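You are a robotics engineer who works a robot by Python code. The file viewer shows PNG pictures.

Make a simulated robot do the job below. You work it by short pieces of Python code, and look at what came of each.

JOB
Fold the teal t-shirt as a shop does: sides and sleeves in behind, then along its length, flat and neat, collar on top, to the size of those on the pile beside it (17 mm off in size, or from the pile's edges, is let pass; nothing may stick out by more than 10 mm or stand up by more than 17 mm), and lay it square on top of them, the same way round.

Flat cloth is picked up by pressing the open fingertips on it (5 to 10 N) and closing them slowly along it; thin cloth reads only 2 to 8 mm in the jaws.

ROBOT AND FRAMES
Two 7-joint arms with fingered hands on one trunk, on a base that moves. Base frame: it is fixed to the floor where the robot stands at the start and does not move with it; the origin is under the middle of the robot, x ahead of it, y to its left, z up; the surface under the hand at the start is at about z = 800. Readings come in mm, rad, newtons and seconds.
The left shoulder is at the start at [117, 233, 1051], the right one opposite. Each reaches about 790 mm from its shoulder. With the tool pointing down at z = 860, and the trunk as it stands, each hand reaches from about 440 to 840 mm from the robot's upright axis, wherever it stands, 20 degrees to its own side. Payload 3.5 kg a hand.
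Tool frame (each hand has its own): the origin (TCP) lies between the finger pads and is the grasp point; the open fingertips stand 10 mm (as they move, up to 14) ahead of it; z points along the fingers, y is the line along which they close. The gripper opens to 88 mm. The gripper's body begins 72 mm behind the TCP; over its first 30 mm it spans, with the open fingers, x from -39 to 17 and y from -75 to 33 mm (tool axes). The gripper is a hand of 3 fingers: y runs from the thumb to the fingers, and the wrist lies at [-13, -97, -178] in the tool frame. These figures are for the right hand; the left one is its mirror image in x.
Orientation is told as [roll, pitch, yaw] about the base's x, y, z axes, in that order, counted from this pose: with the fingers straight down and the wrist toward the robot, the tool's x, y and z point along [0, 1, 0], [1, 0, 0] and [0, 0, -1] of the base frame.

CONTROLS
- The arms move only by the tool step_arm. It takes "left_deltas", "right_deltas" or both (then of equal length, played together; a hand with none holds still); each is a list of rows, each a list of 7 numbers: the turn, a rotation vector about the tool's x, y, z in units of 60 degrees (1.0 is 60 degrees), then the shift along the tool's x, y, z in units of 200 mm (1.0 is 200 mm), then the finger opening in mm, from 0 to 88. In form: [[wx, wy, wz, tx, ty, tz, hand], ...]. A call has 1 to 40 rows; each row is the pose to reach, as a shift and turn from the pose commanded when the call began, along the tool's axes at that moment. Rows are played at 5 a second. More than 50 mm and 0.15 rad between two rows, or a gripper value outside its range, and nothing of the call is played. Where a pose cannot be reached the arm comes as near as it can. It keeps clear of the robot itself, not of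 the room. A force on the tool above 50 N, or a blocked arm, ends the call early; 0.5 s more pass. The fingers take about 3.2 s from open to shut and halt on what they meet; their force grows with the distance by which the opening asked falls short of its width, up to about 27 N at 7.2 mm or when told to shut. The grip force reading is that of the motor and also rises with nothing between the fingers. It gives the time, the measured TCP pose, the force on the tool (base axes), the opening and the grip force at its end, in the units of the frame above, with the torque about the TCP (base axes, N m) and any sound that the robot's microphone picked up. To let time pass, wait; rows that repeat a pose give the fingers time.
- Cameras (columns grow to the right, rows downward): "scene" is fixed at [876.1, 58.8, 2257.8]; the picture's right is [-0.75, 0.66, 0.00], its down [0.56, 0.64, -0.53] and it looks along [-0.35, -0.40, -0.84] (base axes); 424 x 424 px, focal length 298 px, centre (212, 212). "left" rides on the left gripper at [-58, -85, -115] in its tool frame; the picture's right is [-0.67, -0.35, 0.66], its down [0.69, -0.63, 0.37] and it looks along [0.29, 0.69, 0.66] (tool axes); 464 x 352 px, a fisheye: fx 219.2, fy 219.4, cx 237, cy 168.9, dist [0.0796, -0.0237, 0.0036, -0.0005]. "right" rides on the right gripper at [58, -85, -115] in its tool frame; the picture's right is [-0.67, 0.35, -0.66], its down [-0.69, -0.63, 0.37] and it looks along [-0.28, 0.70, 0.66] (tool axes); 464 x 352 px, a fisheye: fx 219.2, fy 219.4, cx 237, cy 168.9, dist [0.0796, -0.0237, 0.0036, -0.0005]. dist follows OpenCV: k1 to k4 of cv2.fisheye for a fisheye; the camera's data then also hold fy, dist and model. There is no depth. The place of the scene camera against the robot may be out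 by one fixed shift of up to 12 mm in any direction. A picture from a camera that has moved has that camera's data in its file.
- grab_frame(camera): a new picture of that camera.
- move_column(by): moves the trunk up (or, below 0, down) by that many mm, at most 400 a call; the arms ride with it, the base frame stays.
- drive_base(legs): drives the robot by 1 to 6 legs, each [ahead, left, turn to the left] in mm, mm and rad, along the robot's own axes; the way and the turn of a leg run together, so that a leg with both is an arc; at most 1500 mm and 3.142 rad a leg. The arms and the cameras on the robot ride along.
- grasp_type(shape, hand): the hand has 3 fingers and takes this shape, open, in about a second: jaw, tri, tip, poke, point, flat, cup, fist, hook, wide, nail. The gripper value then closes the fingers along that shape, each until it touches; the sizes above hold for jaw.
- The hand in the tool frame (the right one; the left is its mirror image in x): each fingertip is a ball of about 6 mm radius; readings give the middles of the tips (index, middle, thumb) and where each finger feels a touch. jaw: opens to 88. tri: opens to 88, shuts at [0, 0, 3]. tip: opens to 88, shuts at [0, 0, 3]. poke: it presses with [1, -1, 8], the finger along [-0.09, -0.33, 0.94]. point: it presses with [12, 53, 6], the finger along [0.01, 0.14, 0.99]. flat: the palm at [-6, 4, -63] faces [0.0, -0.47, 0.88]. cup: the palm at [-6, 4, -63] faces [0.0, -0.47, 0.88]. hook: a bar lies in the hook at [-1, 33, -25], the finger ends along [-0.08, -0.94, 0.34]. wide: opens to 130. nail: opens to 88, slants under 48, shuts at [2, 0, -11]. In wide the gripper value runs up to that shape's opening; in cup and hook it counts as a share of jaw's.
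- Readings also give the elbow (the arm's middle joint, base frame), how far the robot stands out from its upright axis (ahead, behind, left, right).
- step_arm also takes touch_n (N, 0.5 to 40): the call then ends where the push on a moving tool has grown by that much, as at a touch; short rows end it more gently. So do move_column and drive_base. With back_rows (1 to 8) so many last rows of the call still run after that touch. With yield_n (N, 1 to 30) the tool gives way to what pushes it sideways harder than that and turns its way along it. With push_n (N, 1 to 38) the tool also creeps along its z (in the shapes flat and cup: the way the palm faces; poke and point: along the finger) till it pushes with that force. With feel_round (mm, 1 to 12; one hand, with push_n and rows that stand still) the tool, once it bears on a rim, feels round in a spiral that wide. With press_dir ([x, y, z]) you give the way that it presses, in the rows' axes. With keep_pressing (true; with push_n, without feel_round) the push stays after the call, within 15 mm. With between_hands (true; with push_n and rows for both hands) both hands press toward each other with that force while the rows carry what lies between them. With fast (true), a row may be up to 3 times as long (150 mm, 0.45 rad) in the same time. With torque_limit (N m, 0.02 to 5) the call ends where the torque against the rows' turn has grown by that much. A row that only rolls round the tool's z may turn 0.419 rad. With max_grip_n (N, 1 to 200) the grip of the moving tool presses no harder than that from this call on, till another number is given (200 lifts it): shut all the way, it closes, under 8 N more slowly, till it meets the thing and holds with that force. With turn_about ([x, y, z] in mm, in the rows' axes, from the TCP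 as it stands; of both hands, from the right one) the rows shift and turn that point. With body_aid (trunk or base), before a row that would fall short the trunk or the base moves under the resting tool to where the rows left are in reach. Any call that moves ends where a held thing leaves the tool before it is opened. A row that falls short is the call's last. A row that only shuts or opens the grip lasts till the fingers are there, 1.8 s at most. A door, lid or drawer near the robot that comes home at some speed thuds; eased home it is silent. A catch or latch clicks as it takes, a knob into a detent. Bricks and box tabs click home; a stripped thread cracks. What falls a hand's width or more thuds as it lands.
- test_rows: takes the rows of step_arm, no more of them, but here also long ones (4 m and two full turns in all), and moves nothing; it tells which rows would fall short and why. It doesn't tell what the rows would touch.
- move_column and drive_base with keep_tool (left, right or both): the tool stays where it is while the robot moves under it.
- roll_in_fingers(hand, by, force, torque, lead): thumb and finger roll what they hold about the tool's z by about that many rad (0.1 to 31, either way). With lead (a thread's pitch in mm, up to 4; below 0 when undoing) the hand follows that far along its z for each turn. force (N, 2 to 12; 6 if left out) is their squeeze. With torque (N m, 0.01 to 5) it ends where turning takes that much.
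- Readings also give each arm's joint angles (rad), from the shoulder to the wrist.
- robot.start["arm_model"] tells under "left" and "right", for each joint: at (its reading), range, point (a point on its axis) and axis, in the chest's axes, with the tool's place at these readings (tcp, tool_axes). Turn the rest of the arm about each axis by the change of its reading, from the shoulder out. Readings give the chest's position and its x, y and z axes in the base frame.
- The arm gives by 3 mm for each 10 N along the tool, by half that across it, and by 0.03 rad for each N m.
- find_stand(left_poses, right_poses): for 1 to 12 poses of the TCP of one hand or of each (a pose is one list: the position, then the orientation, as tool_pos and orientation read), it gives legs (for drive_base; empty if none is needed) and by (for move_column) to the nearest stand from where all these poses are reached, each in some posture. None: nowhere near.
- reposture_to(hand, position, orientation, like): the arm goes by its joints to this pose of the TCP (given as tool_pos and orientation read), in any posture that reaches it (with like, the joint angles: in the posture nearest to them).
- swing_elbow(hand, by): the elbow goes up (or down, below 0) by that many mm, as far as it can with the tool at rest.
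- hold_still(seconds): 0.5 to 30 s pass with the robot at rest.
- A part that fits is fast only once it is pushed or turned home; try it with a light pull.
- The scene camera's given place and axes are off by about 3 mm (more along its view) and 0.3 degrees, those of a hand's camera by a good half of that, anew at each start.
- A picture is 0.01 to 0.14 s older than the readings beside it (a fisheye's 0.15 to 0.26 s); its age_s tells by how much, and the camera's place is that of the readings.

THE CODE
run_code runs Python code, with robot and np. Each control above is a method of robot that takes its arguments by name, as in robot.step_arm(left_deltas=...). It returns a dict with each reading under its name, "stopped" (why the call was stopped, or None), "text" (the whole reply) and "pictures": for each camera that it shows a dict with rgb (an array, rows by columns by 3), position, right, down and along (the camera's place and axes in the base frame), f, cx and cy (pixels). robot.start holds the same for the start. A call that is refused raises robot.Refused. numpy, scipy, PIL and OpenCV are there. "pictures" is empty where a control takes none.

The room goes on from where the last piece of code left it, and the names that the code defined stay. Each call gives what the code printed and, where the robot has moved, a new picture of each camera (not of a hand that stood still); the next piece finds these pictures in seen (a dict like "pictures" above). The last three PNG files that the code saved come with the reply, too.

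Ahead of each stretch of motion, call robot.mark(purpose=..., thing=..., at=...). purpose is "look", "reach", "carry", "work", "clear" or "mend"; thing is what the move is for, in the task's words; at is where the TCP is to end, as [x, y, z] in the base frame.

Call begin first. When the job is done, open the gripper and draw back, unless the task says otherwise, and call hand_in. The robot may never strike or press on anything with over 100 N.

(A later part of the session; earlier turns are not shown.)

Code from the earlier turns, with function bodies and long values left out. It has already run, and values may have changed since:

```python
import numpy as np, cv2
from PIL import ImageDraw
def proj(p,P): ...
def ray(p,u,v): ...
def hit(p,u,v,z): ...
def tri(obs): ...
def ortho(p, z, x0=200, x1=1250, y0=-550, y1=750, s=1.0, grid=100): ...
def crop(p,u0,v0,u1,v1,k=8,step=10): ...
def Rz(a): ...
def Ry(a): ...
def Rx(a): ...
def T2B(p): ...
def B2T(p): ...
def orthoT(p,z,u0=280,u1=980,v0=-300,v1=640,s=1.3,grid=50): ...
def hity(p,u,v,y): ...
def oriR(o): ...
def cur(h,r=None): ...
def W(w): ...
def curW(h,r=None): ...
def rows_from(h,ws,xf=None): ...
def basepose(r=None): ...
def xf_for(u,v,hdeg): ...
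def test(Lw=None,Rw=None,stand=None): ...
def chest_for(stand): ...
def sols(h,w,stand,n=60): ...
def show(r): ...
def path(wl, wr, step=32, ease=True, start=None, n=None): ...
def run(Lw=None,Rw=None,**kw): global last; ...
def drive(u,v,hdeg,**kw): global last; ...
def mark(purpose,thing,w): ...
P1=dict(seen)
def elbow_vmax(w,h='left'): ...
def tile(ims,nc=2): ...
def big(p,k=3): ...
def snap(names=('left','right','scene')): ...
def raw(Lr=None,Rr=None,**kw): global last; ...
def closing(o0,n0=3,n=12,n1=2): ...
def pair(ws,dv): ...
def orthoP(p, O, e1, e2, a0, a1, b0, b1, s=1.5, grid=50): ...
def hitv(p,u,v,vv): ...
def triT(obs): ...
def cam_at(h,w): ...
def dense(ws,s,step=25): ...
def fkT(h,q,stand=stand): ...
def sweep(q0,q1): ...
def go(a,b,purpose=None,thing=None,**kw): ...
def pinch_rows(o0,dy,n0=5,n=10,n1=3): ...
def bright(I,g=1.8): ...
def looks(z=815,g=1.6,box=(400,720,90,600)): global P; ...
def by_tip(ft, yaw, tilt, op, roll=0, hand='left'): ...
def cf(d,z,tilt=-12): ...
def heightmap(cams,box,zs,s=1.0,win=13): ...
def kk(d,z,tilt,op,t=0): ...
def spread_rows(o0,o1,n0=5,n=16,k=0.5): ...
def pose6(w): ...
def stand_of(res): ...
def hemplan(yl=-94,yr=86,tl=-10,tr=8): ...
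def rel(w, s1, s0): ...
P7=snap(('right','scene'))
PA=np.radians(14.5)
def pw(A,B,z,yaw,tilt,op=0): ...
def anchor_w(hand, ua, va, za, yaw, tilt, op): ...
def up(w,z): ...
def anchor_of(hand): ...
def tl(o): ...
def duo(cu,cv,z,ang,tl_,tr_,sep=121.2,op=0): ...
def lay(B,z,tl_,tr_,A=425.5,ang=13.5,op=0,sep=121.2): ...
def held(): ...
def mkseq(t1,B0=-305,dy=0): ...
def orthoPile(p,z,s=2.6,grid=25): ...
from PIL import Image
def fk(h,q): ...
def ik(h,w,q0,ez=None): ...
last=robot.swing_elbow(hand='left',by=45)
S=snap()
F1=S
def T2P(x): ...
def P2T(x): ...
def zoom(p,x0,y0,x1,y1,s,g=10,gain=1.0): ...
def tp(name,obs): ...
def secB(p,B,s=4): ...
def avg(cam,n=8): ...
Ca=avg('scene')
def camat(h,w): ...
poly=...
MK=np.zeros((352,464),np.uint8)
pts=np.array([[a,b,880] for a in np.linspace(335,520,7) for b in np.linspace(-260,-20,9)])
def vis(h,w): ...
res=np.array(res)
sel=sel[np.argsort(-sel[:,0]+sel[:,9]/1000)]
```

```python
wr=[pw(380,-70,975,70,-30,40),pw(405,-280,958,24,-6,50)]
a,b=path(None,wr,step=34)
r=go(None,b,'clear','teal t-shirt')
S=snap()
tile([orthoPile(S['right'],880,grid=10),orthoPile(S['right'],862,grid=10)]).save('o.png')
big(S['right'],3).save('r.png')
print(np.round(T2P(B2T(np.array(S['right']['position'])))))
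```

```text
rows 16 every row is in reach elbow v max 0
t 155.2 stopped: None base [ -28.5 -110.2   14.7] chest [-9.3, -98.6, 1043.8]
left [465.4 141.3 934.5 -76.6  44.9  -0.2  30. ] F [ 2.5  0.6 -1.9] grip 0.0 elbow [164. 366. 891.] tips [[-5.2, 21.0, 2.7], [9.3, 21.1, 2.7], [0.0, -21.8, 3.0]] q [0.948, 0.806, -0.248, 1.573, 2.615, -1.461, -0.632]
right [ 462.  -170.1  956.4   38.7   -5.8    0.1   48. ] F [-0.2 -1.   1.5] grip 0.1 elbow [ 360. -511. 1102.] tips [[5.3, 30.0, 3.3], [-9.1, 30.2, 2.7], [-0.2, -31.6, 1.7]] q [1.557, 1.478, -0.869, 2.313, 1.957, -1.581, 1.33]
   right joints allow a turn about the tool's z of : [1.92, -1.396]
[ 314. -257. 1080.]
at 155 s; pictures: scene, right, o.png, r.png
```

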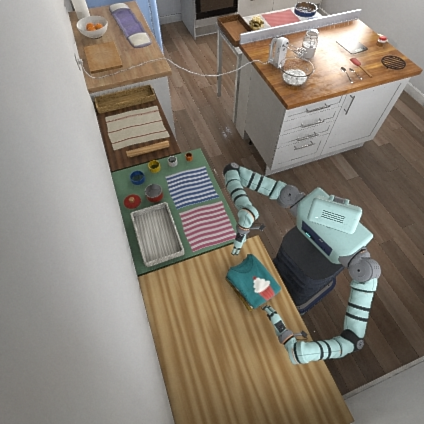

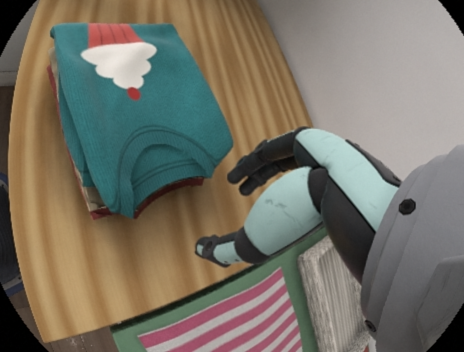

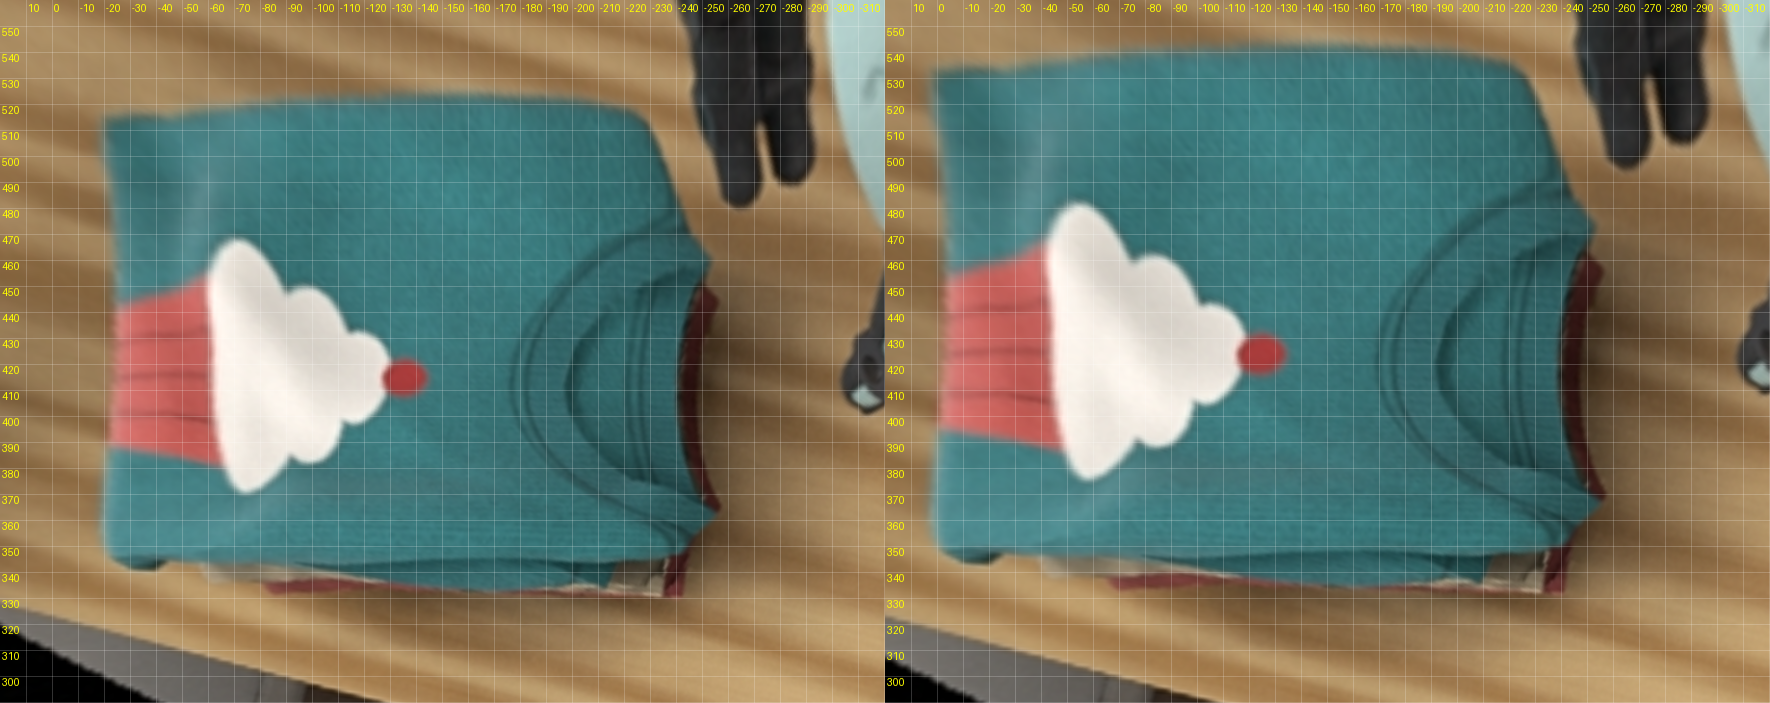

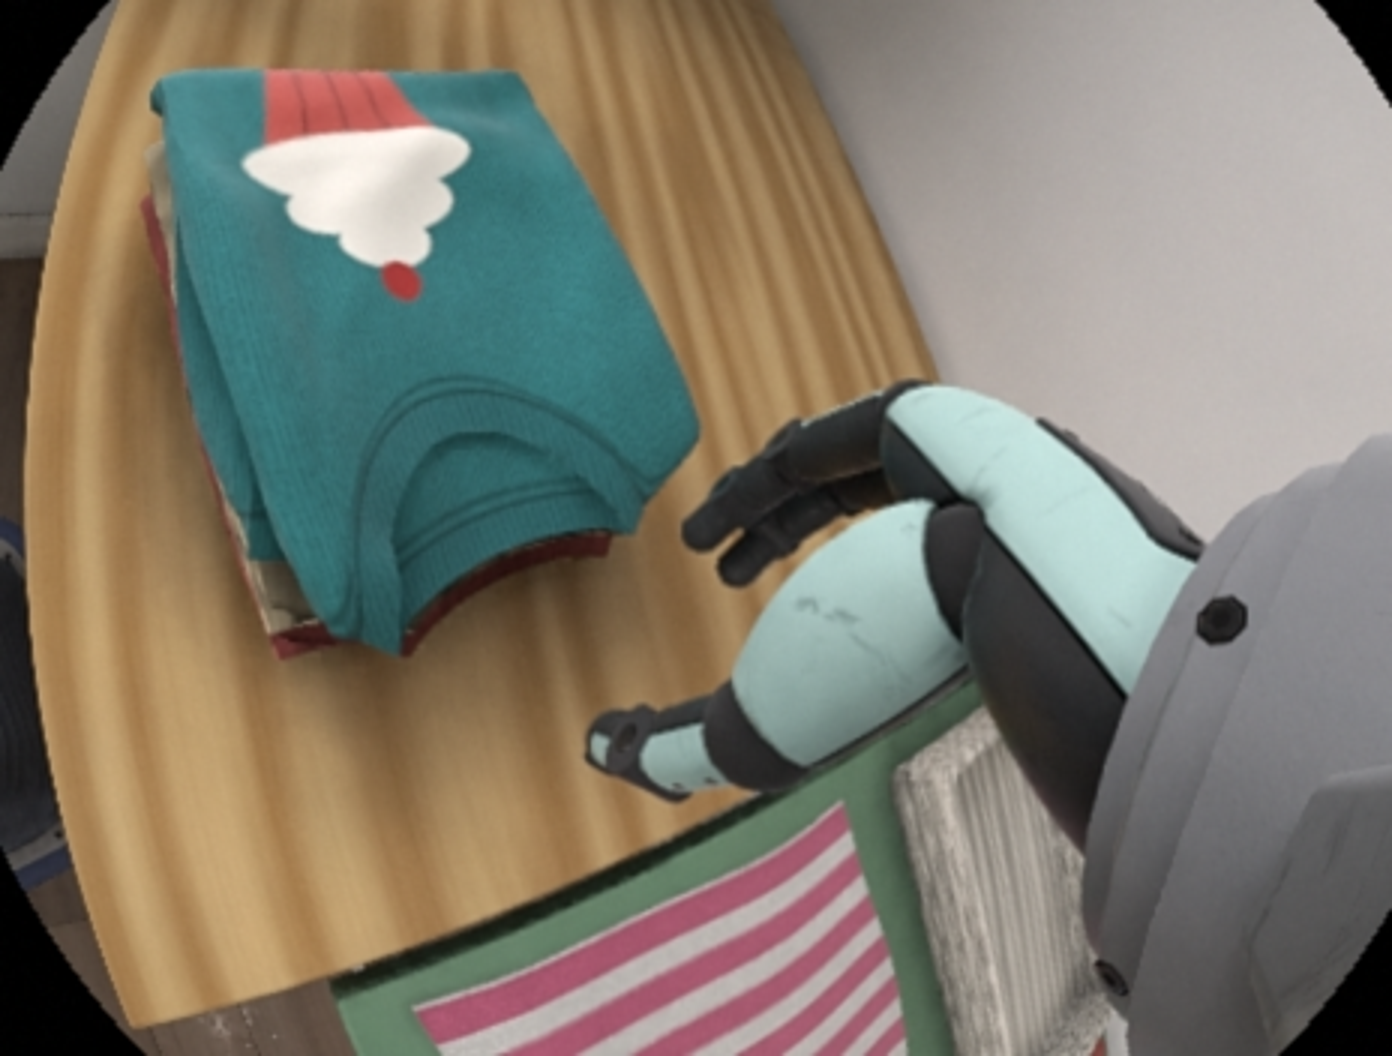

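```python
F2=S
Ra=avg('right',6)
zoom(Ra,35,10,165,230,6,gain=1.3).save('zr.png')
def orthoZ(p,z,B0,B1,A0,A1,s=6,grid=10,gain=1.3):
    q=dict(p); q['rgb']=np.clip(p['rgb']*gain,0,255).astype(np.uint8)
    return orthoP(q,[0,0,z],[-np.sin(PA),np.cos(PA),0],[np.cos(PA),np.sin(PA),0],B0,B1,A0,A1,s,grid)
Ca=avg('scene',10)
tile([orthoZ(Ra,870,-270,-10,320,365),orthoZ(F1['right'],870,-270,-10,320,365),orthoZ(Ca,864,-270,-10,490,535,gain=1.6),orthoZ(P1['scene'],850,-270,-10,490,535,gain=1.2)],1).save('o.png')
far=(pts[:,0]>480)
res=[]
for A in (520,550,580):
  for B in (-60,-100,-140):
    for z in (935,):
      for yaw in (-75,-60,-45,-30,-15,0):
        for tilt in (-35,-25,-10):
            w=pw(A,B,z,yaw,tilt,60)
            v,c=vis('left',w); res.append((v.mean(),v[far].mean(),A,B,z,yaw,tilt,*np.round(c)))
res=np.array(res); sel=res[(res[:,1]>0.7)&(res[:,7]>500)]
for s_ in sel[np.argsort(-sel[:,1])][:25]:
    print(np.round(s_,2),test(np.array([pw(*s_[2:7],60)]),None)[:90].replace('\n',' '))
```

```text
[   0.8    1.   550.   -60.   935.   -30.   -35.   517.  -109.  1080. ] every row is in reach
[   0.7    1.   550.  -100.   935.   -15.   -25.   506.  -149.  1077. ] every row is in reach
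[   0.9    1.   550.  -100.   935.   -30.   -35.   517.  -149.  1080. ] every row is in reach
[   0.9    1.   550.  -100.   935.   -15.   -35.   531.  -155.  1080. ] every row is in reach
[   0.8    1.   550.  -100.   935.   -45.   -35.   505.  -138.  1080. ] every row is in reach
[   0.6    1.   550.   -60.   935.     0.   -25.   521.  -119.  1077. ] every row is in reach
[   0.7    1.   550.   -60.   935.   -15.   -25.   506.  -109.  1077. ] every row is in reach
[   0.8    1.   550.   -60.   935.   -15.   -35.   531.  -115.  1080. ] every row is in reach
[   0.7    1.   580.   -60.   935.   -75.   -25.   516.   -47.  1077. ] every row is in reach
[   0.8    1.   580.   -60.   935.   -75.   -10.   507.   -12.  1064. ] every row is in reach
[   0.7    1.   550.  -140.   935.   -15.   -25.   506.  -189.  1077. ] every row is in reach
[   0.7    1.   550.  -140.   935.     0.   -25.   521.  -199.  1077. ] every row is in reach
[   0.9    1.   550.  -140.   935.   -15.   -35.   531.  -195.  1080. ] every row is in reach
[   0.9    1.   550.  -140.   935.   -30.   -35.   517.  -189.  1080. ] every row is in reach
[   0.9    1.   550.  -140.   935.   -45.   -35.   505.  -178.  1080. ] every row is in reach
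[   0.7    1.   550.  -100.   935.     0.   -25.   521.  -159.  1077. ] every row is in reach
[   0.7    1.   580.   -60.   935.   -30.   -35.   547.  -109.  1080. ] every row is in reach
[   0.6    1.   580.   -60.   935.   -60.   -25.   515.   -64.  1077. ] every row is in reach
[   0.7    1.   580.   -60.   935.   -45.   -25.   518.   -81.  1077. ] every row is in reach
[   0.7    1.   580.  -100.   935.     0.   -35.   576.  -159.  1080. ] every row is in reach
[   0.6    1.   580.  -100.   935.   -30.   -25.   525.  -136.  1077. ] every row is in reach
[   0.8    1.   580.  -100.   935.   -30.   -35.   547.  -149.  1080. ] left hand would fall short: row 1 (row 1: the arm is stretched; short by 5.0 mm and 0.052 
[   0.7    1.   580.  -100.   935.   -45.   -25.   518.  -121.  1077. ] every row is in reach
[   0.7    1.   580.  -100.   935.   -45.   -35.   535.  -138.  1080. ] left hand would fall short: row 1 (row 1: the arm is stretched; short by 6.0 mm and 0.052 
[   0.8    1.   580.  -100.   935.   -75.   -25.   516.   -87.  1077. ] every row is in reach
at 155 s; pictures: scene, zr.png, o.png
```

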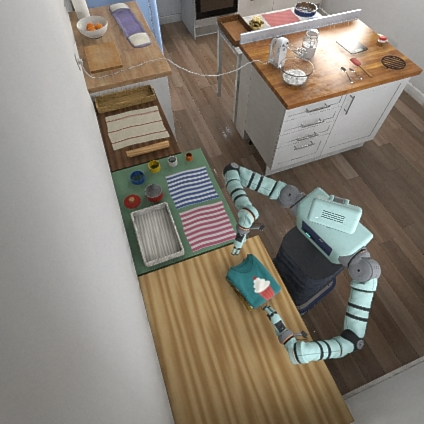

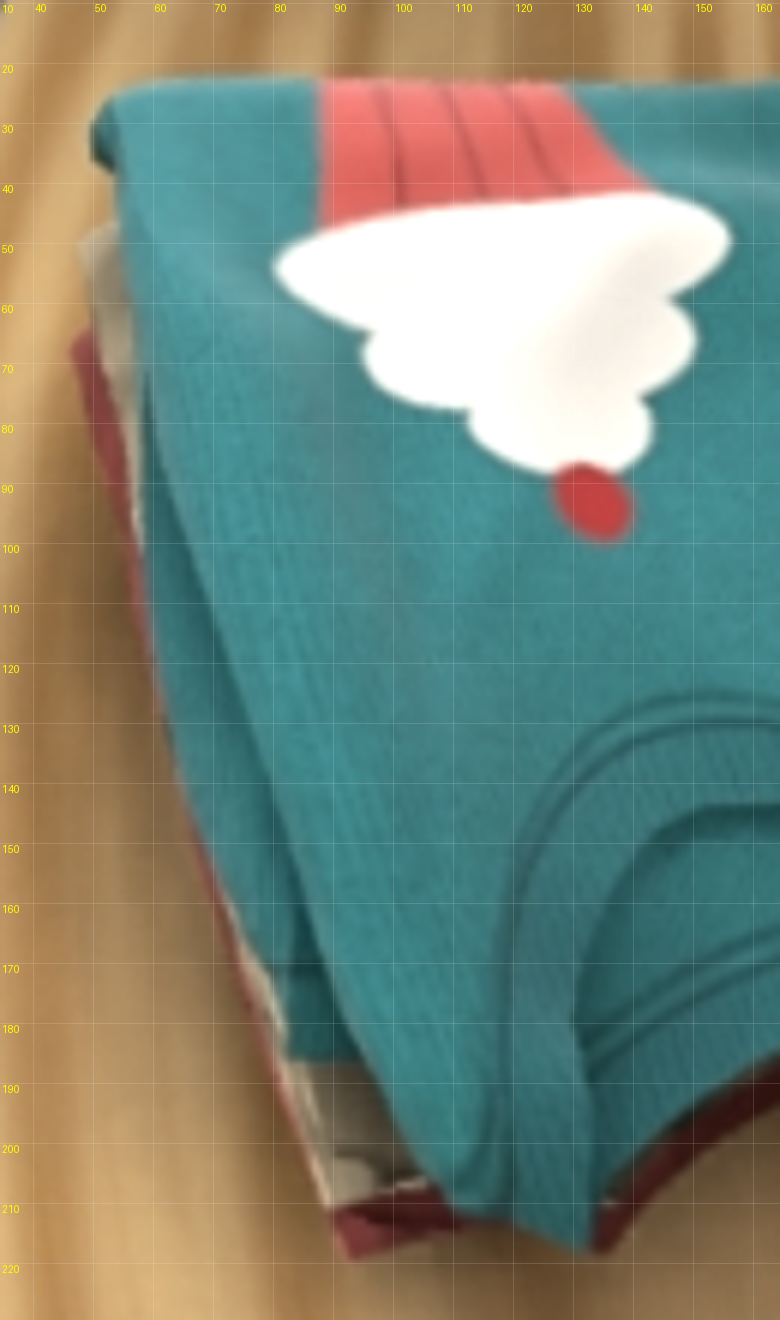

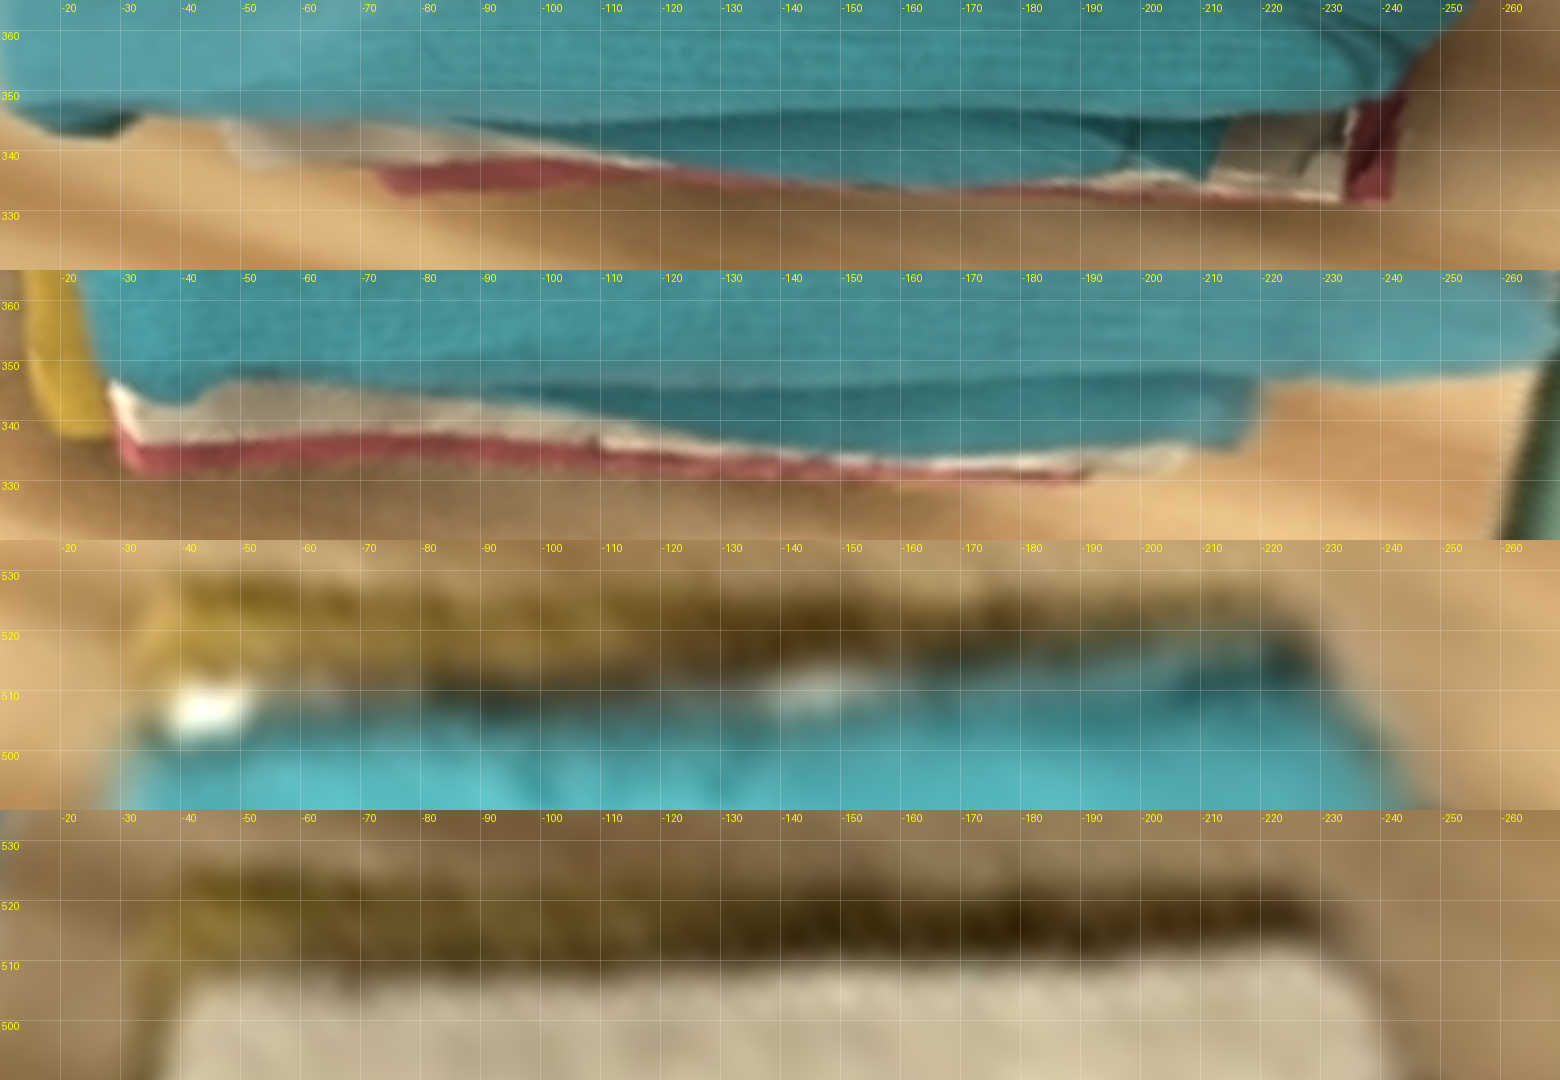

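```python
wl=[pw(520,-25,965,-58,5,45),pw(556,-112,945,-25,-32,60)]
a,b=path(wl,None,step=36)
r=go(a,None,'reach','far edge of the teal t-shirt')
S=snap(); F3=S
print(np.round(T2P(B2T(np.array(S['left']['position'])))))
La=avg('left',6)
tile([orthoPile(La,880,grid=10),orthoPile(S['right'],880,grid=10)]).save('o.png')
big(La,3).save('l.png')
orthoZ(La,870,-270,-10,485,540,gain=1.2).save('z.png')
```

```text
rows 20 every row is in reach elbow v max 417
t 160.5 stopped: None base [ -28.5 -110.2   14.7] chest [-9.0, -99.7, 1043.8]
left [565.9  32.  945.8 -10.6 -31.9  -0.3  59.8] F [ 1.7 -1.3  0. ] grip 0.2 elbow [ 320.  168. 1106.] tips [[-5.9, 35.2, 2.5], [8.2, 36.1, 3.1], [0.3, -37.6, 3.2]] q [2.014, 0.349, -1.234, 0.731, 2.274, -2.009, 1.042]
right [ 462.2 -170.8  956.4   38.7   -5.8    0.1   48. ] F [-0.2 -1.2  1.4] grip 0.2 elbow [ 360. -511. 1102.] tips [[5.3, 30.0, 3.3], [-9.1, 30.2, 2.7], [-0.2, -31.6, 1.7]] q [1.559, 1.478, -0.869, 2.313, 1.958, -1.583, 1.332]
   left joints allow a turn about the tool's z of : [0.524, -0.698]
[ 521. -157. 1088.]
at 161 s; pictures: scene, left, o.png, l.png, z.png
```

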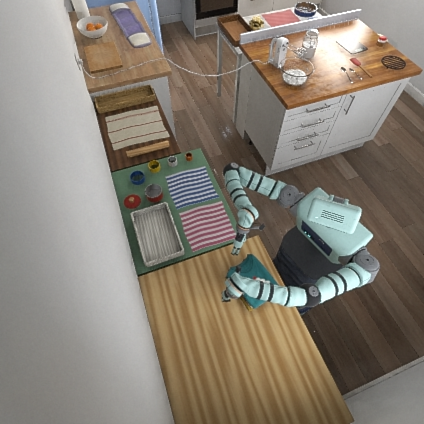

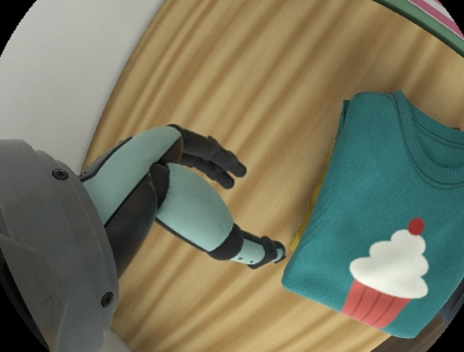

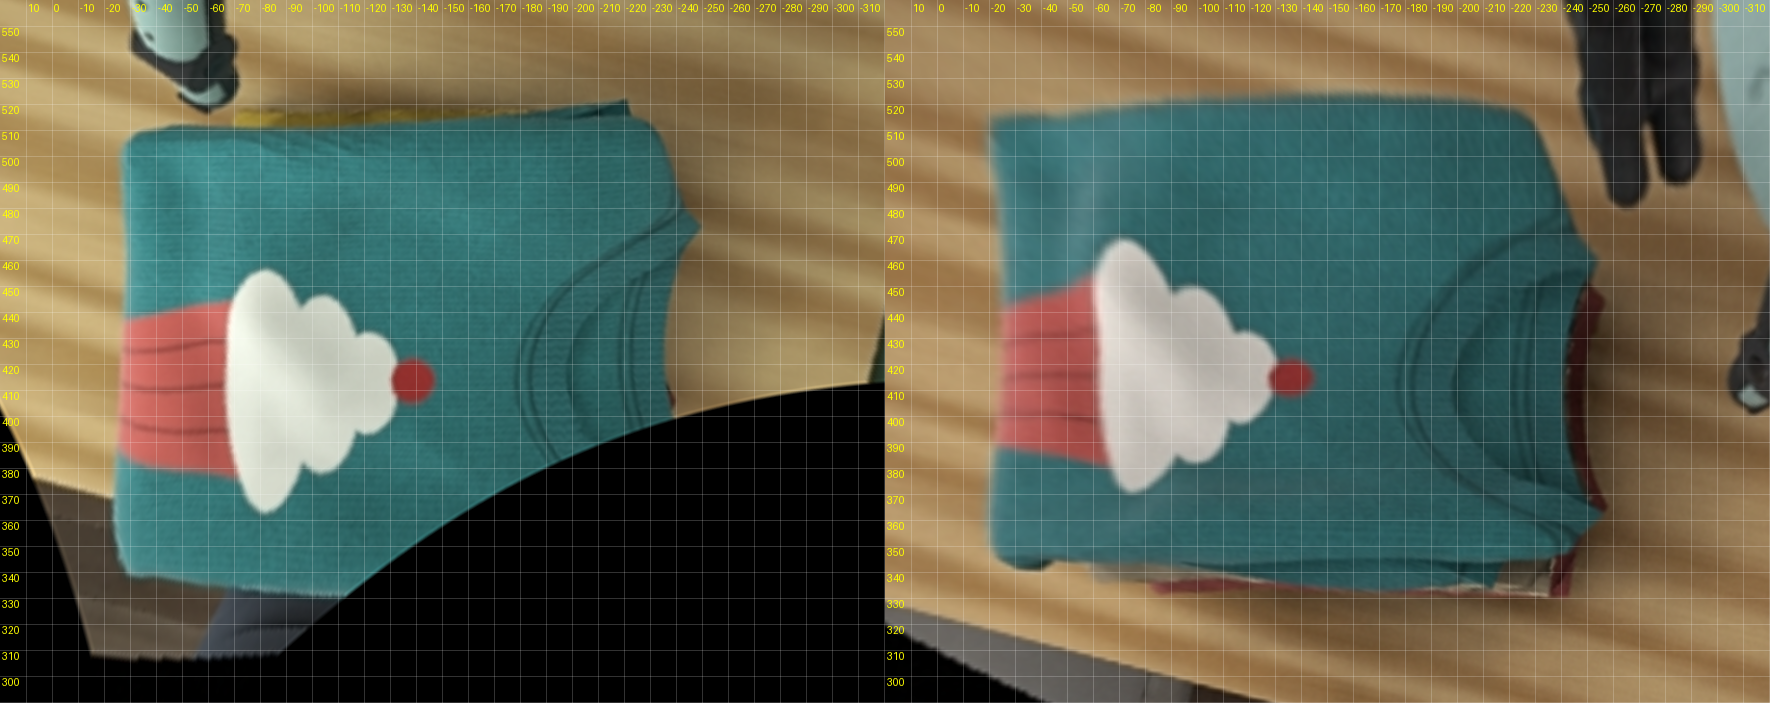

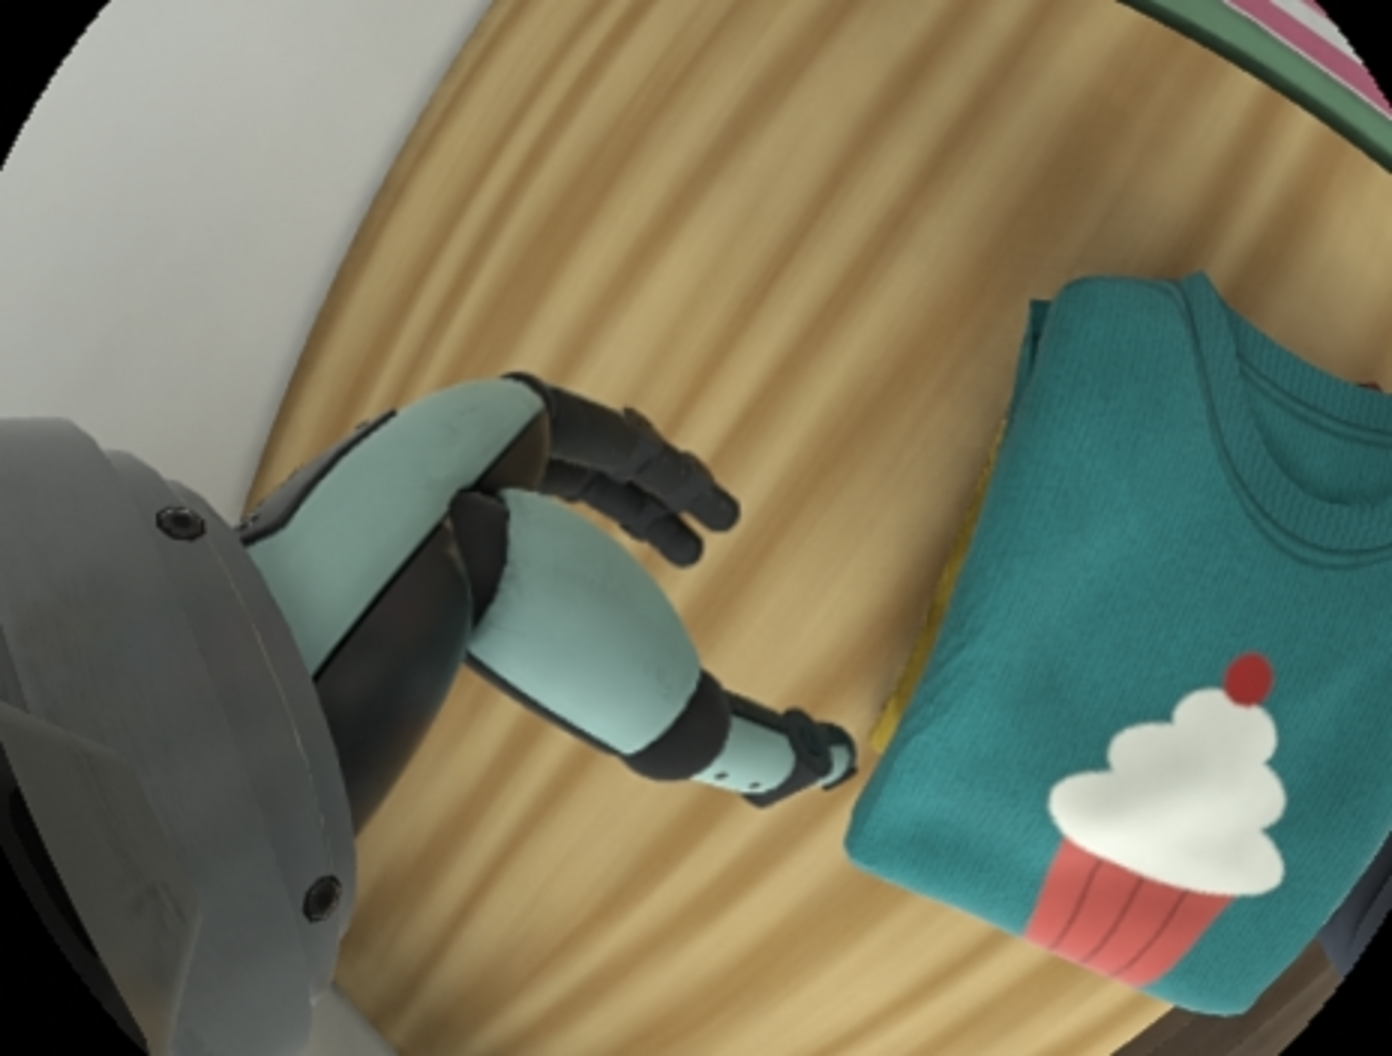

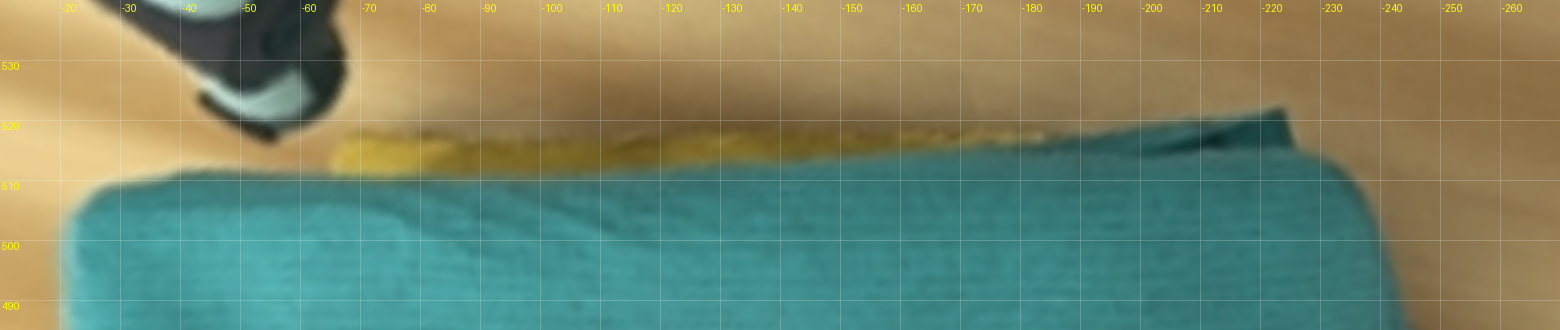

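```python
from scipy.ndimage import gaussian_filter as gf
def avgf(cam,n=10):
    ps=[robot.grab_frame(camera=cam)['pictures'][cam] for i in range(n)]
    p=dict(ps[-1]); p['f32']=np.mean([x['rgb'].astype(np.float32) for x in ps],0); p['rgb']=p['f32'].round().astype(np.uint8); return p
La=avgf('left');Ra=avgf('right')
As=np.arange(540,320,-0.7);Bs=np.arange(-5,-270,-0.7);Am,Bm=np.meshgrid(As,Bs,indexing='ij')
def samp(p,z,dA=0,dB=0):
    X=P2T(np.stack([Am+dA,Bm+dB,np.full_like(Am,z)],-1)); uv=proj(p,T2B(X)).astype(np.float32)
    g=np.log(p['f32'].sum(-1)+30).astype(np.float32); im=cv2.remap(g,uv[...,0],uv[...,1],cv2.INTER_CUBIC)
    return gf(im,0.9)-gf(im,4)
def sweep(dA=0,dB=0,zs=np.arange(862,905,1.0)):
    out=[]
    for z in zs:
        a=samp(La,z);b=samp(Ra,z,dA,dB)
        a/=np.sqrt(gf(a*a,4))+1e-3;b/=np.sqrt(gf(b*b,4))+1e-3
        out.append(gf(a*b,10))
    return zs,np.array(out)
best=None
for dB in (-3,-2,-1,0,1,2,3):
    zs,C=sweep(0,dB); sc=C.max(0)[40:270,40:300].mean(); print(dB,round(float(sc),3))
    if best is None or sc>best[0]: best=(sc,dB,C)
C=best[2]; Z=zs[C.argmax(0)]; Q=C.max(0)
print('   ',' '.join('%4d'%b for b in range(-30,-255,-15)))
for A in range(510,340,-10):
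    i=np.abs(As-A).argmin()
    print(A,' '.join(('%4d'%Z[i,j] if Q[i,j]>0.2 else '   .') for j in [np.abs(Bs-b).argmin() for b in range(-30,-255,-15)]))
im=cv2.applyColorMap(np.clip((Z-862)*6,0,255).astype(np.uint8),cv2.COLORMAP_JET)[...,::-1]*(Q>0.18)[...,None]
Image.fromarray(im.astype(np.uint8)).resize((im.shape[1]*3,im.shape[0]*3)).save('h.png')
```

```text
-3 0.206
-2 0.211
-1 0.222
0 0.246
1 0.304
2 0.343
3 0.319
     -30  -45  -60  -75  -90 -105 -120 -135 -150 -165 -180 -195 -210 -225 -240
510  887  885  885  887    .  883  876    .    .  904  885  883    .  882  871
500  888  886  885    .    .    .    .    .  896  904    .    .    .  886  878
490  900  886  885    .  892    .    .    .  890    .  892  892    .  886  877
480  882  885  886  891  892  891  887  886    .    .  889  888  887  880  881
470  883  885  886  892  892  890  884  883  883  883  883  887  881  880  881
460  884  886  887  891  891  884  883  882  881  881  883    .  880  892  891
450  884  885  887  891  891  884  881  880  880  880  880  879  892  876  875
440  869  885  886  890  885  883  881  880  879  879  879  878  892  869    .
430  870  885  884  887  886  883  880  880  879  879  878  877  875  868  886
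420  870  885  885  885  883  884  880  880  880  880  878  876  875  868    .
410  870  885  885  885  884  886  884  882  881  881  878  877  872  868    .
400  897  886  885  885  884  884  884  884  883  882  879  877  868  868    .
390  897  886  885  886  885  884  884  884  885  883  879  877    .    .    .
380  884  886  885  886  886  884  884  885  885    .    .    .    .    .    .
370  888  888  887  887  887    .    .    .    .    .    .    .    .    .    .
360  889  889    .    .    .    .    .    .    .    .    .    .    .    .    .
350    .    .    .    .    .    .    .    .    .    .    .    .    .    .    .
at 161 s; pictures: h.png
```

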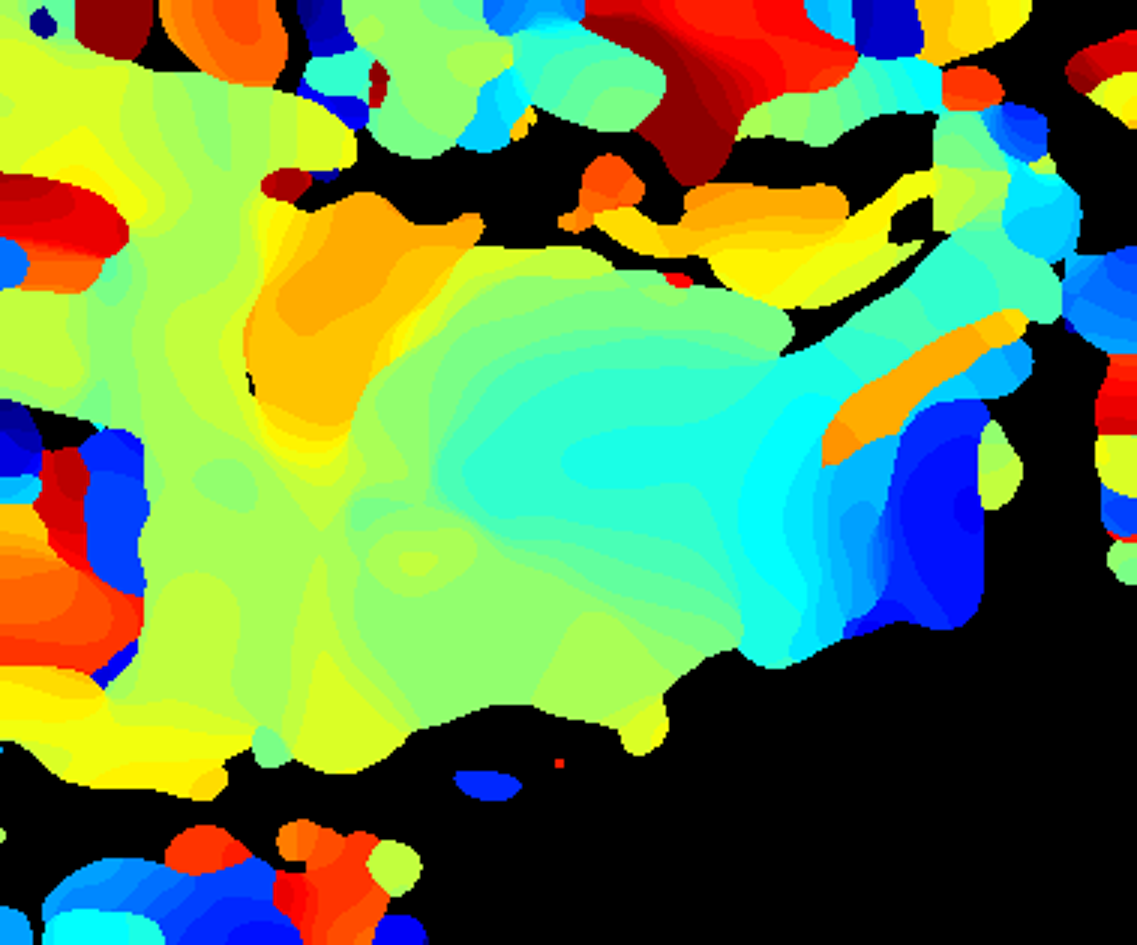

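```python
def tealmask(p,z=None):
    im=p['rgb'].astype(np.float32); r,g,b=im[...,0],im[...,1],im[...,2]
    return ((g+b)/2-r)/(im.sum(-1)/3+10)
views={'L0':F1['left'],'R0':F1['right'],'R1':Ra,'L1':La,'C':Ca}
def section(B,s=7,A0=325,A1=385,z0=850,z1=915):
    A_,Z_=np.meshgrid(np.arange(A0,A1,1/s),np.arange(z1,z0,-1/s))
    X=T2B(P2T(np.stack([A_,np.full_like(A_,B),Z_],-1)))
    img=np.full(A_.shape+(3,),30,np.uint8); cols={'L0':(255,80,80),'R0':(80,255,80),'R1':(80,160,255),'L1':(255,255,80),'C':(255,80,255)}
    hull=np.ones(A_.shape,bool);edges=[]
    for k,p in views.items():
        uv=proj(p,X).astype(np.float32); m=cv2.remap(tealmask(p),uv[...,0],uv[...,1],cv2.INTER_LINEAR,borderValue=1)
        lum=cv2.remap(p['rgb'].sum(-1).astype(np.float32),uv[...,0],uv[...,1],cv2.INTER_LINEAR,borderValue=0)
        ins=(m>0.08)|(lum<25); hull&=ins
        e=ins^cv2.erode(ins.astype(np.uint8),np.ones((3,3),np.uint8)).astype(bool); edges.append((e,cols[k]))
    img[hull]=(40,110,110)
    for e,c in edges: img[e]=c
    I=Image.fromarray(img);D=ImageDraw.Draw(I,'RGBA')
    for a in range(330,A1,10): D.line([((a-A0)*s,0),((a-A0)*s,I.height)],fill=(255,255,255,40));D.text(((a-A0)*s+2,2),str(a))
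    for z in range(z0,z1,10): D.line([(0,(z1-z)*s),(I.width,(z1-z)*s)],fill=(255,255,255,40));D.text((2,(z1-z)*s),str(z))
    D.text((200,20),'B=%d'%B); return I
tile([section(b) for b in (-40,-70,-100,-130,-160,-190,-215,-235)],4).save('sec.png')
```

```text
at 161 s; pictures: sec.png
```

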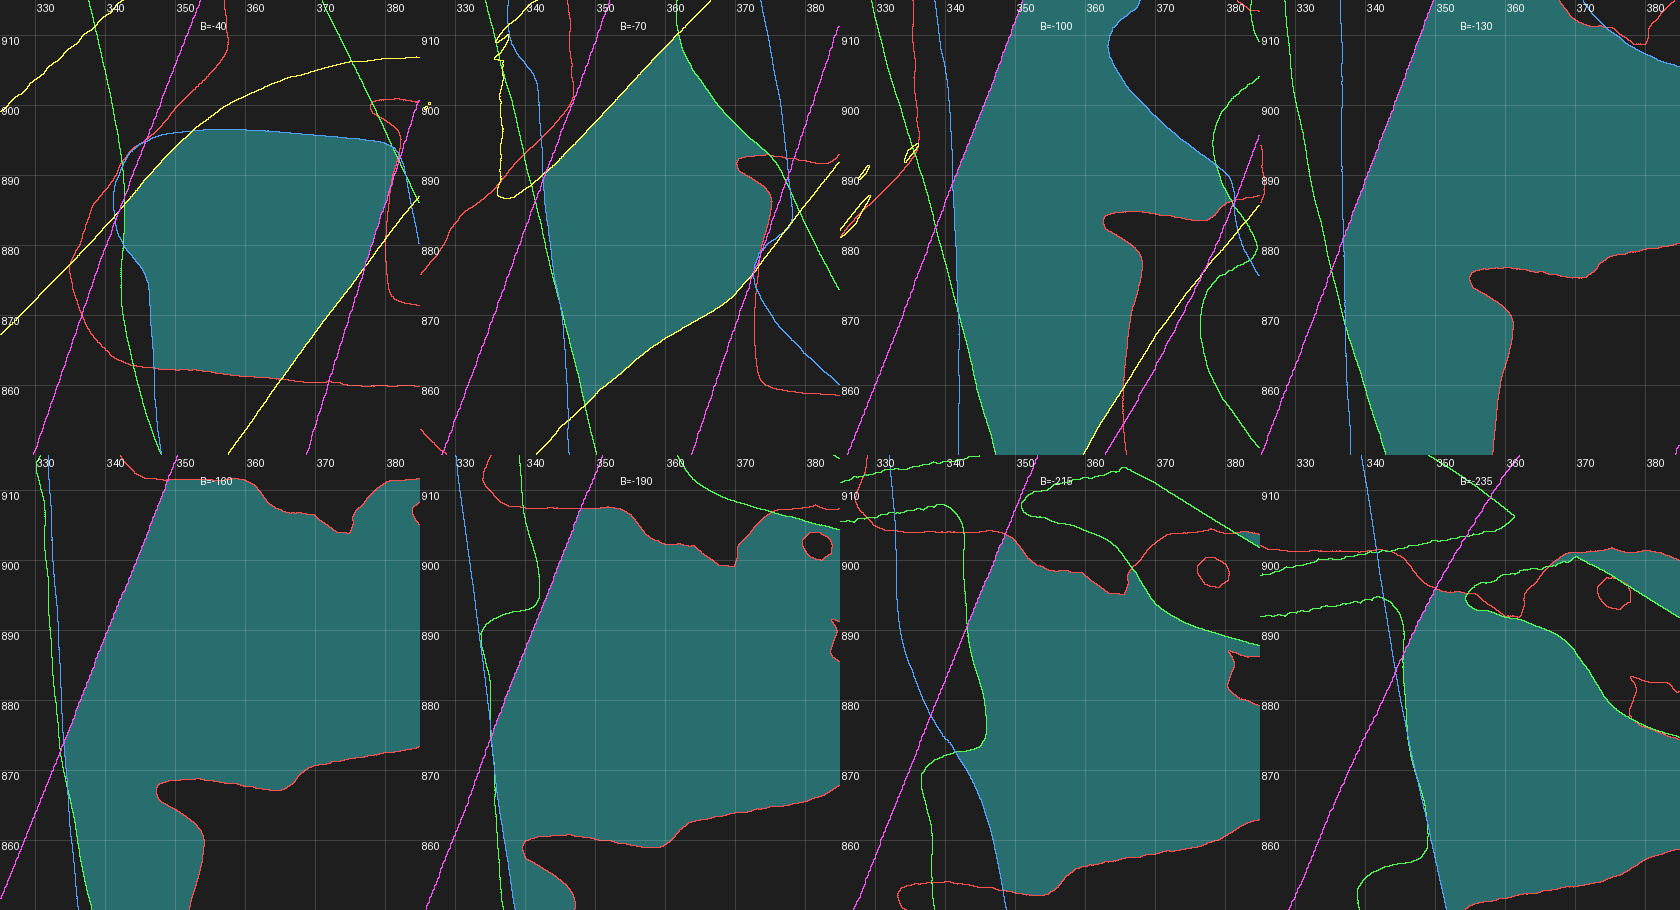

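```python
print(last['stands out'], last['trunk travel left (down, up)'])
pts_save=pts
pts=np.array([[342,b,z] for b in np.linspace(-250,-30,12) for z in (855,880,905)])
out=[]
for A in (295,315):
  for B in (-180,-230,-280):
    for yaw in (0,25,50,75):
      for tilt in (25,40):
        w=pw(A,B,875,yaw,tilt,30); v,c=vis('right',w)
        t=test(None,np.array([w]))
        print(A,B,yaw,tilt,round(v.mean(),2),np.round(c),t[:150].replace('\n',' ').replace('right hand would fall short: row 1',''))
```

```text
[680.0, 260.0, 300.0, 550.0] [-129.0, 325.0]
295 -180 0 25 0.69 [ 169. -121.  944.]  (row 1: joint 4 at its end (1 is at the shoulder); short by 129.0 mm and 0.506 rad; the last pose is in reach with 
295 -180 0 40 0.72 [ 156. -121.  909.]  (row 1: joint 4 at its end (1 is at the shoulder); short by 136.0 mm and 0.716 rad; the last pose is in reach with 
295 -180 25 25 0.67 [ 156. -180.  944.]  (row 1: joint 4 at its end (1 is at the shoulder); short by 125.0 mm and 0.384 rad; the last pose is in reach with 
295 -180 25 40 0.69 [ 144. -185.  909.]  (row 1: joint 4 at its end (1 is at the shoulder); short by 131.0 mm and 0.628 rad; the last pose is in reach with 
295 -180 50 25 0.64 [ 169. -239.  944.]  (row 1: joint 4 at its end (1 is at the shoulder); short by 114.0 mm and 0.471 rad; the last pose is in reach with 
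295 -180 50 40 0.64 [ 160. -249.  909.]  (row 1: joint 4 at its end (1 is at the shoulder); short by 126.0 mm and 0.663 rad; the last pose is in reach with 
295 -180 75 25 0.47 [ 206. -286.  944.]  (row 1: joint 4 at its end (1 is at the shoulder); short by 83.0 mm and 0.489 rad; another posture of the arm reach
295 -180 75 40 0.56 [ 202. -299.  909.]  (row 1: joint 4 at its end (1 is at the shoulder); short by 105.0 mm and 0.733 rad; another posture of the arm reac
295 -230 0 25 0.83 [ 169. -171.  944.]  (row 1: joint 4 at its end (1 is at the shoulder); short by 112.0 mm and 0.506 rad; the last pose is in reach with 
295 -230 0 40 0.89 [ 156. -171.  909.]  (row 1: joint 4 at its end (1 is at the shoulder); short by 118.0 mm and 0.716 rad; the last pose is in reach with 
295 -230 25 25 0.78 [ 156. -230.  944.]  (row 1: joint 4 at its end (1 is at the shoulder); short by 108.0 mm and 0.384 rad; the last pose is in reach with 
295 -230 25 40 0.81 [ 144. -235.  909.]  (row 1: joint 4 at its end (1 is at the shoulder); short by 114.0 mm and 0.628 rad; the last pose is in reach with 
295 -230 50 25 0.67 [ 169. -289.  944.]  (row 1: joint 4 at its end (1 is at the shoulder); short by 98.0 mm and 0.471 rad; the last pose is in reach with t
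295 -230 50 40 0.72 [ 160. -299.  909.]  (row 1: joint 4 at its end (1 is at the shoulder); short by 108.0 mm and 0.663 rad; the last pose is in reach with 
295 -230 75 25 0.42 [ 206. -336.  944.]  (row 1: joint 4 at its end (1 is at the shoulder); short by 64.0 mm and 0.436 rad; another posture of the arm reach
295 -230 75 40 0.56 [ 202. -349.  909.]  (row 1: joint 4 at its end (1 is at the shoulder); short by 81.0 mm and 0.646 rad; another posture of the arm reach
295 -280 0 25 0.81 [ 169. -221.  944.]  (row 1: joint 4 at its end (1 is at the shoulder); short by 105.0 mm and 0.506 rad; the last pose is in reach with 
295 -280 0 40 0.89 [ 156. -221.  909.]  (row 1: joint 4 at its end (1 is at the shoulder); short by 110.0 mm and 0.716 rad; the last pose is in reach with 
295 -280 25 25 1.0 [ 156. -280.  944.]  (row 1: joint 4 at its end (1 is at the shoulder); short by 101.0 mm and 0.384 rad; the last pose is in reach with 
295 -280 25 40 1.0 [ 144. -285.  909.]  (row 1: joint 4 at its end (1 is at the shoulder); short by 107.0 mm and 0.628 rad; the last pose is in reach with 
295 -280 50 25 0.86 [ 169. -339.  944.]  (row 1: joint 4 at its end (1 is at the shoulder); short by 89.0 mm and 0.454 rad; the last pose is in reach with t
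295 -280 50 40 0.89 [ 160. -349.  909.]  (row 1: joint 4 at its end (1 is at the shoulder); short by 98.0 mm and 0.646 rad; the last pose is in reach with t
295 -280 75 25 0.61 [ 206. -386.  944.] every row is in reach
295 -280 75 40 0.72 [ 202. -399.  909.] every row is in reach
315 -180 0 25 0.67 [ 189. -121.  944.]  (row 1: joint 4 at its end (1 is at the shoulder); short by 115.0 mm and 0.489 rad; the last pose is in reach with 
315 -180 0 40 0.69 [ 176. -121.  909.]  (row 1: joint 4 at its end (1 is at the shoulder); short by 122.0 mm and 0.681 rad; the last pose is in reach with 
315 -180 25 25 0.75 [ 176. -180.  944.]  (row 1: joint 4 at its end (1 is at the shoulder); short by 112.0 mm and 0.367 rad; the last pose is in reach with 
315 -180 25 40 0.72 [ 164. -185.  909.]  (row 1: joint 4 at its end (1 is at the shoulder); short by 121.0 mm and 0.611 rad; the last pose is in reach with 
315 -180 50 25 0.75 [ 189. -239.  944.]  (row 1: joint 4 at its end (1 is at the shoulder); short by 102.0 mm and 0.454 rad; the last pose is in reach with 
315 -180 50 40 0.72 [ 180. -249.  909.]  (row 1: joint 4 at its end (1 is at the shoulder); short by 112.0 mm and 0.646 rad; the last pose is in reach with 
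315 -180 75 25 0.56 [ 226. -286.  944.] every row is in reach
315 -180 75 40 0.61 [ 222. -299.  909.]  (row 1: joint 4 at its end (1 is at the shoulder); short by 79.0 mm and 0.576 rad; another posture of the arm reach
315 -230 0 25 0.86 [ 189. -171.  944.]  (row 1: joint 4 at its end (1 is at the shoulder); short by 96.0 mm and 0.489 rad; the last pose is in reach with t
315 -230 0 40 0.86 [ 176. -171.  909.]  (row 1: joint 4 at its end (1 is at the shoulder); short by 103.0 mm and 0.698 rad; the last pose is in reach with 
315 -230 25 25 0.81 [ 176. -230.  944.]  (row 1: joint 4 at its end (1 is at the shoulder); short by 93.0 mm and 0.367 rad; the last pose is in reach with t
315 -230 25 40 0.83 [ 164. -235.  909.]  (row 1: joint 4 at its end (1 is at the shoulder); short by 99.0 mm and 0.611 rad; the last pose is in reach with t
315 -230 50 25 0.75 [ 189. -289.  944.]  (row 1: joint 4 at its end (1 is at the shoulder); short by 85.0 mm and 0.454 rad; the last pose is in reach with t
315 -230 50 40 0.75 [ 180. -299.  909.]  (row 1: joint 4 at its end (1 is at the shoulder); short by 92.0 mm and 0.646 rad; the last pose is in reach with t
315 -230 75 25 0.61 [ 226. -336.  944.] every row is in reach
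315 -230 75 40 0.67 [ 222. -349.  909.] every row is in reach
315 -280 0 25 0.78 [ 189. -221.  944.]  (row 1: joint 4 at its end (1 is at the shoulder); short by 91.0 mm and 0.506 rad; the last pose is in reach with t
315 -280 0 40 0.81 [ 176. -221.  909.]  (row 1: joint 4 at its end (1 is at the shoulder); short by 95.0 mm and 0.698 rad; the last pose is in reach with t
315 -280 25 25 1.0 [ 176. -280.  944.]  (row 1: joint 4 at its end (1 is at the shoulder); short by 86.0 mm and 0.367 rad; the last pose is in reach with t
315 -280 25 40 1.0 [ 164. -285.  909.]  (row 1: joint 4 at its end (1 is at the shoulder); short by 91.0 mm and 0.611 rad; the last pose is in reach with t
315 -280 50 25 0.94 [ 189. -339.  944.]  (row 1: joint 4 at its end (1 is at the shoulder); short by 77.0 mm and 0.436 rad; the last pose is in reach with t
315 -280 50 40 0.94 [ 180. -349.  909.]  (row 1: joint 4 at its end (1 is at the shoulder); short by 85.0 mm and 0.646 rad; the last pose is in reach with t
315 -280 75 25 0.78 [ 226. -386.  944.] every row is in reach
315 -280 75 40 0.83 [ 222. -399.  909.] every row is in reach
at 161 s; pictures: scene
```

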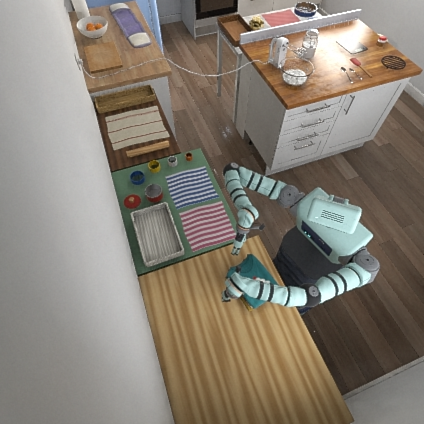

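```python
def hit(p,u,v,z):
    d=p['along']+p['right']*(u-p['cx'])/p['f']+p['down']*(v-p['cy'])/p['f']; t=(z-p['position'][2])/d[2]; return B2T(p['position']+t*d)
for px in ((268,175),(380,140),(345,405),(423,356)): print(px,np.round(hit(Ca,*px,0)))
```

```text
(268, 175) [ -363. -1181.     0.]
(380, 140) [-1683. -1192.     0.]
(345, 405) [ 16. 682.   0.]
(423, 356) [-647.  630.    0.]
at 161 s; pictures: none, as the robot has not moved
```

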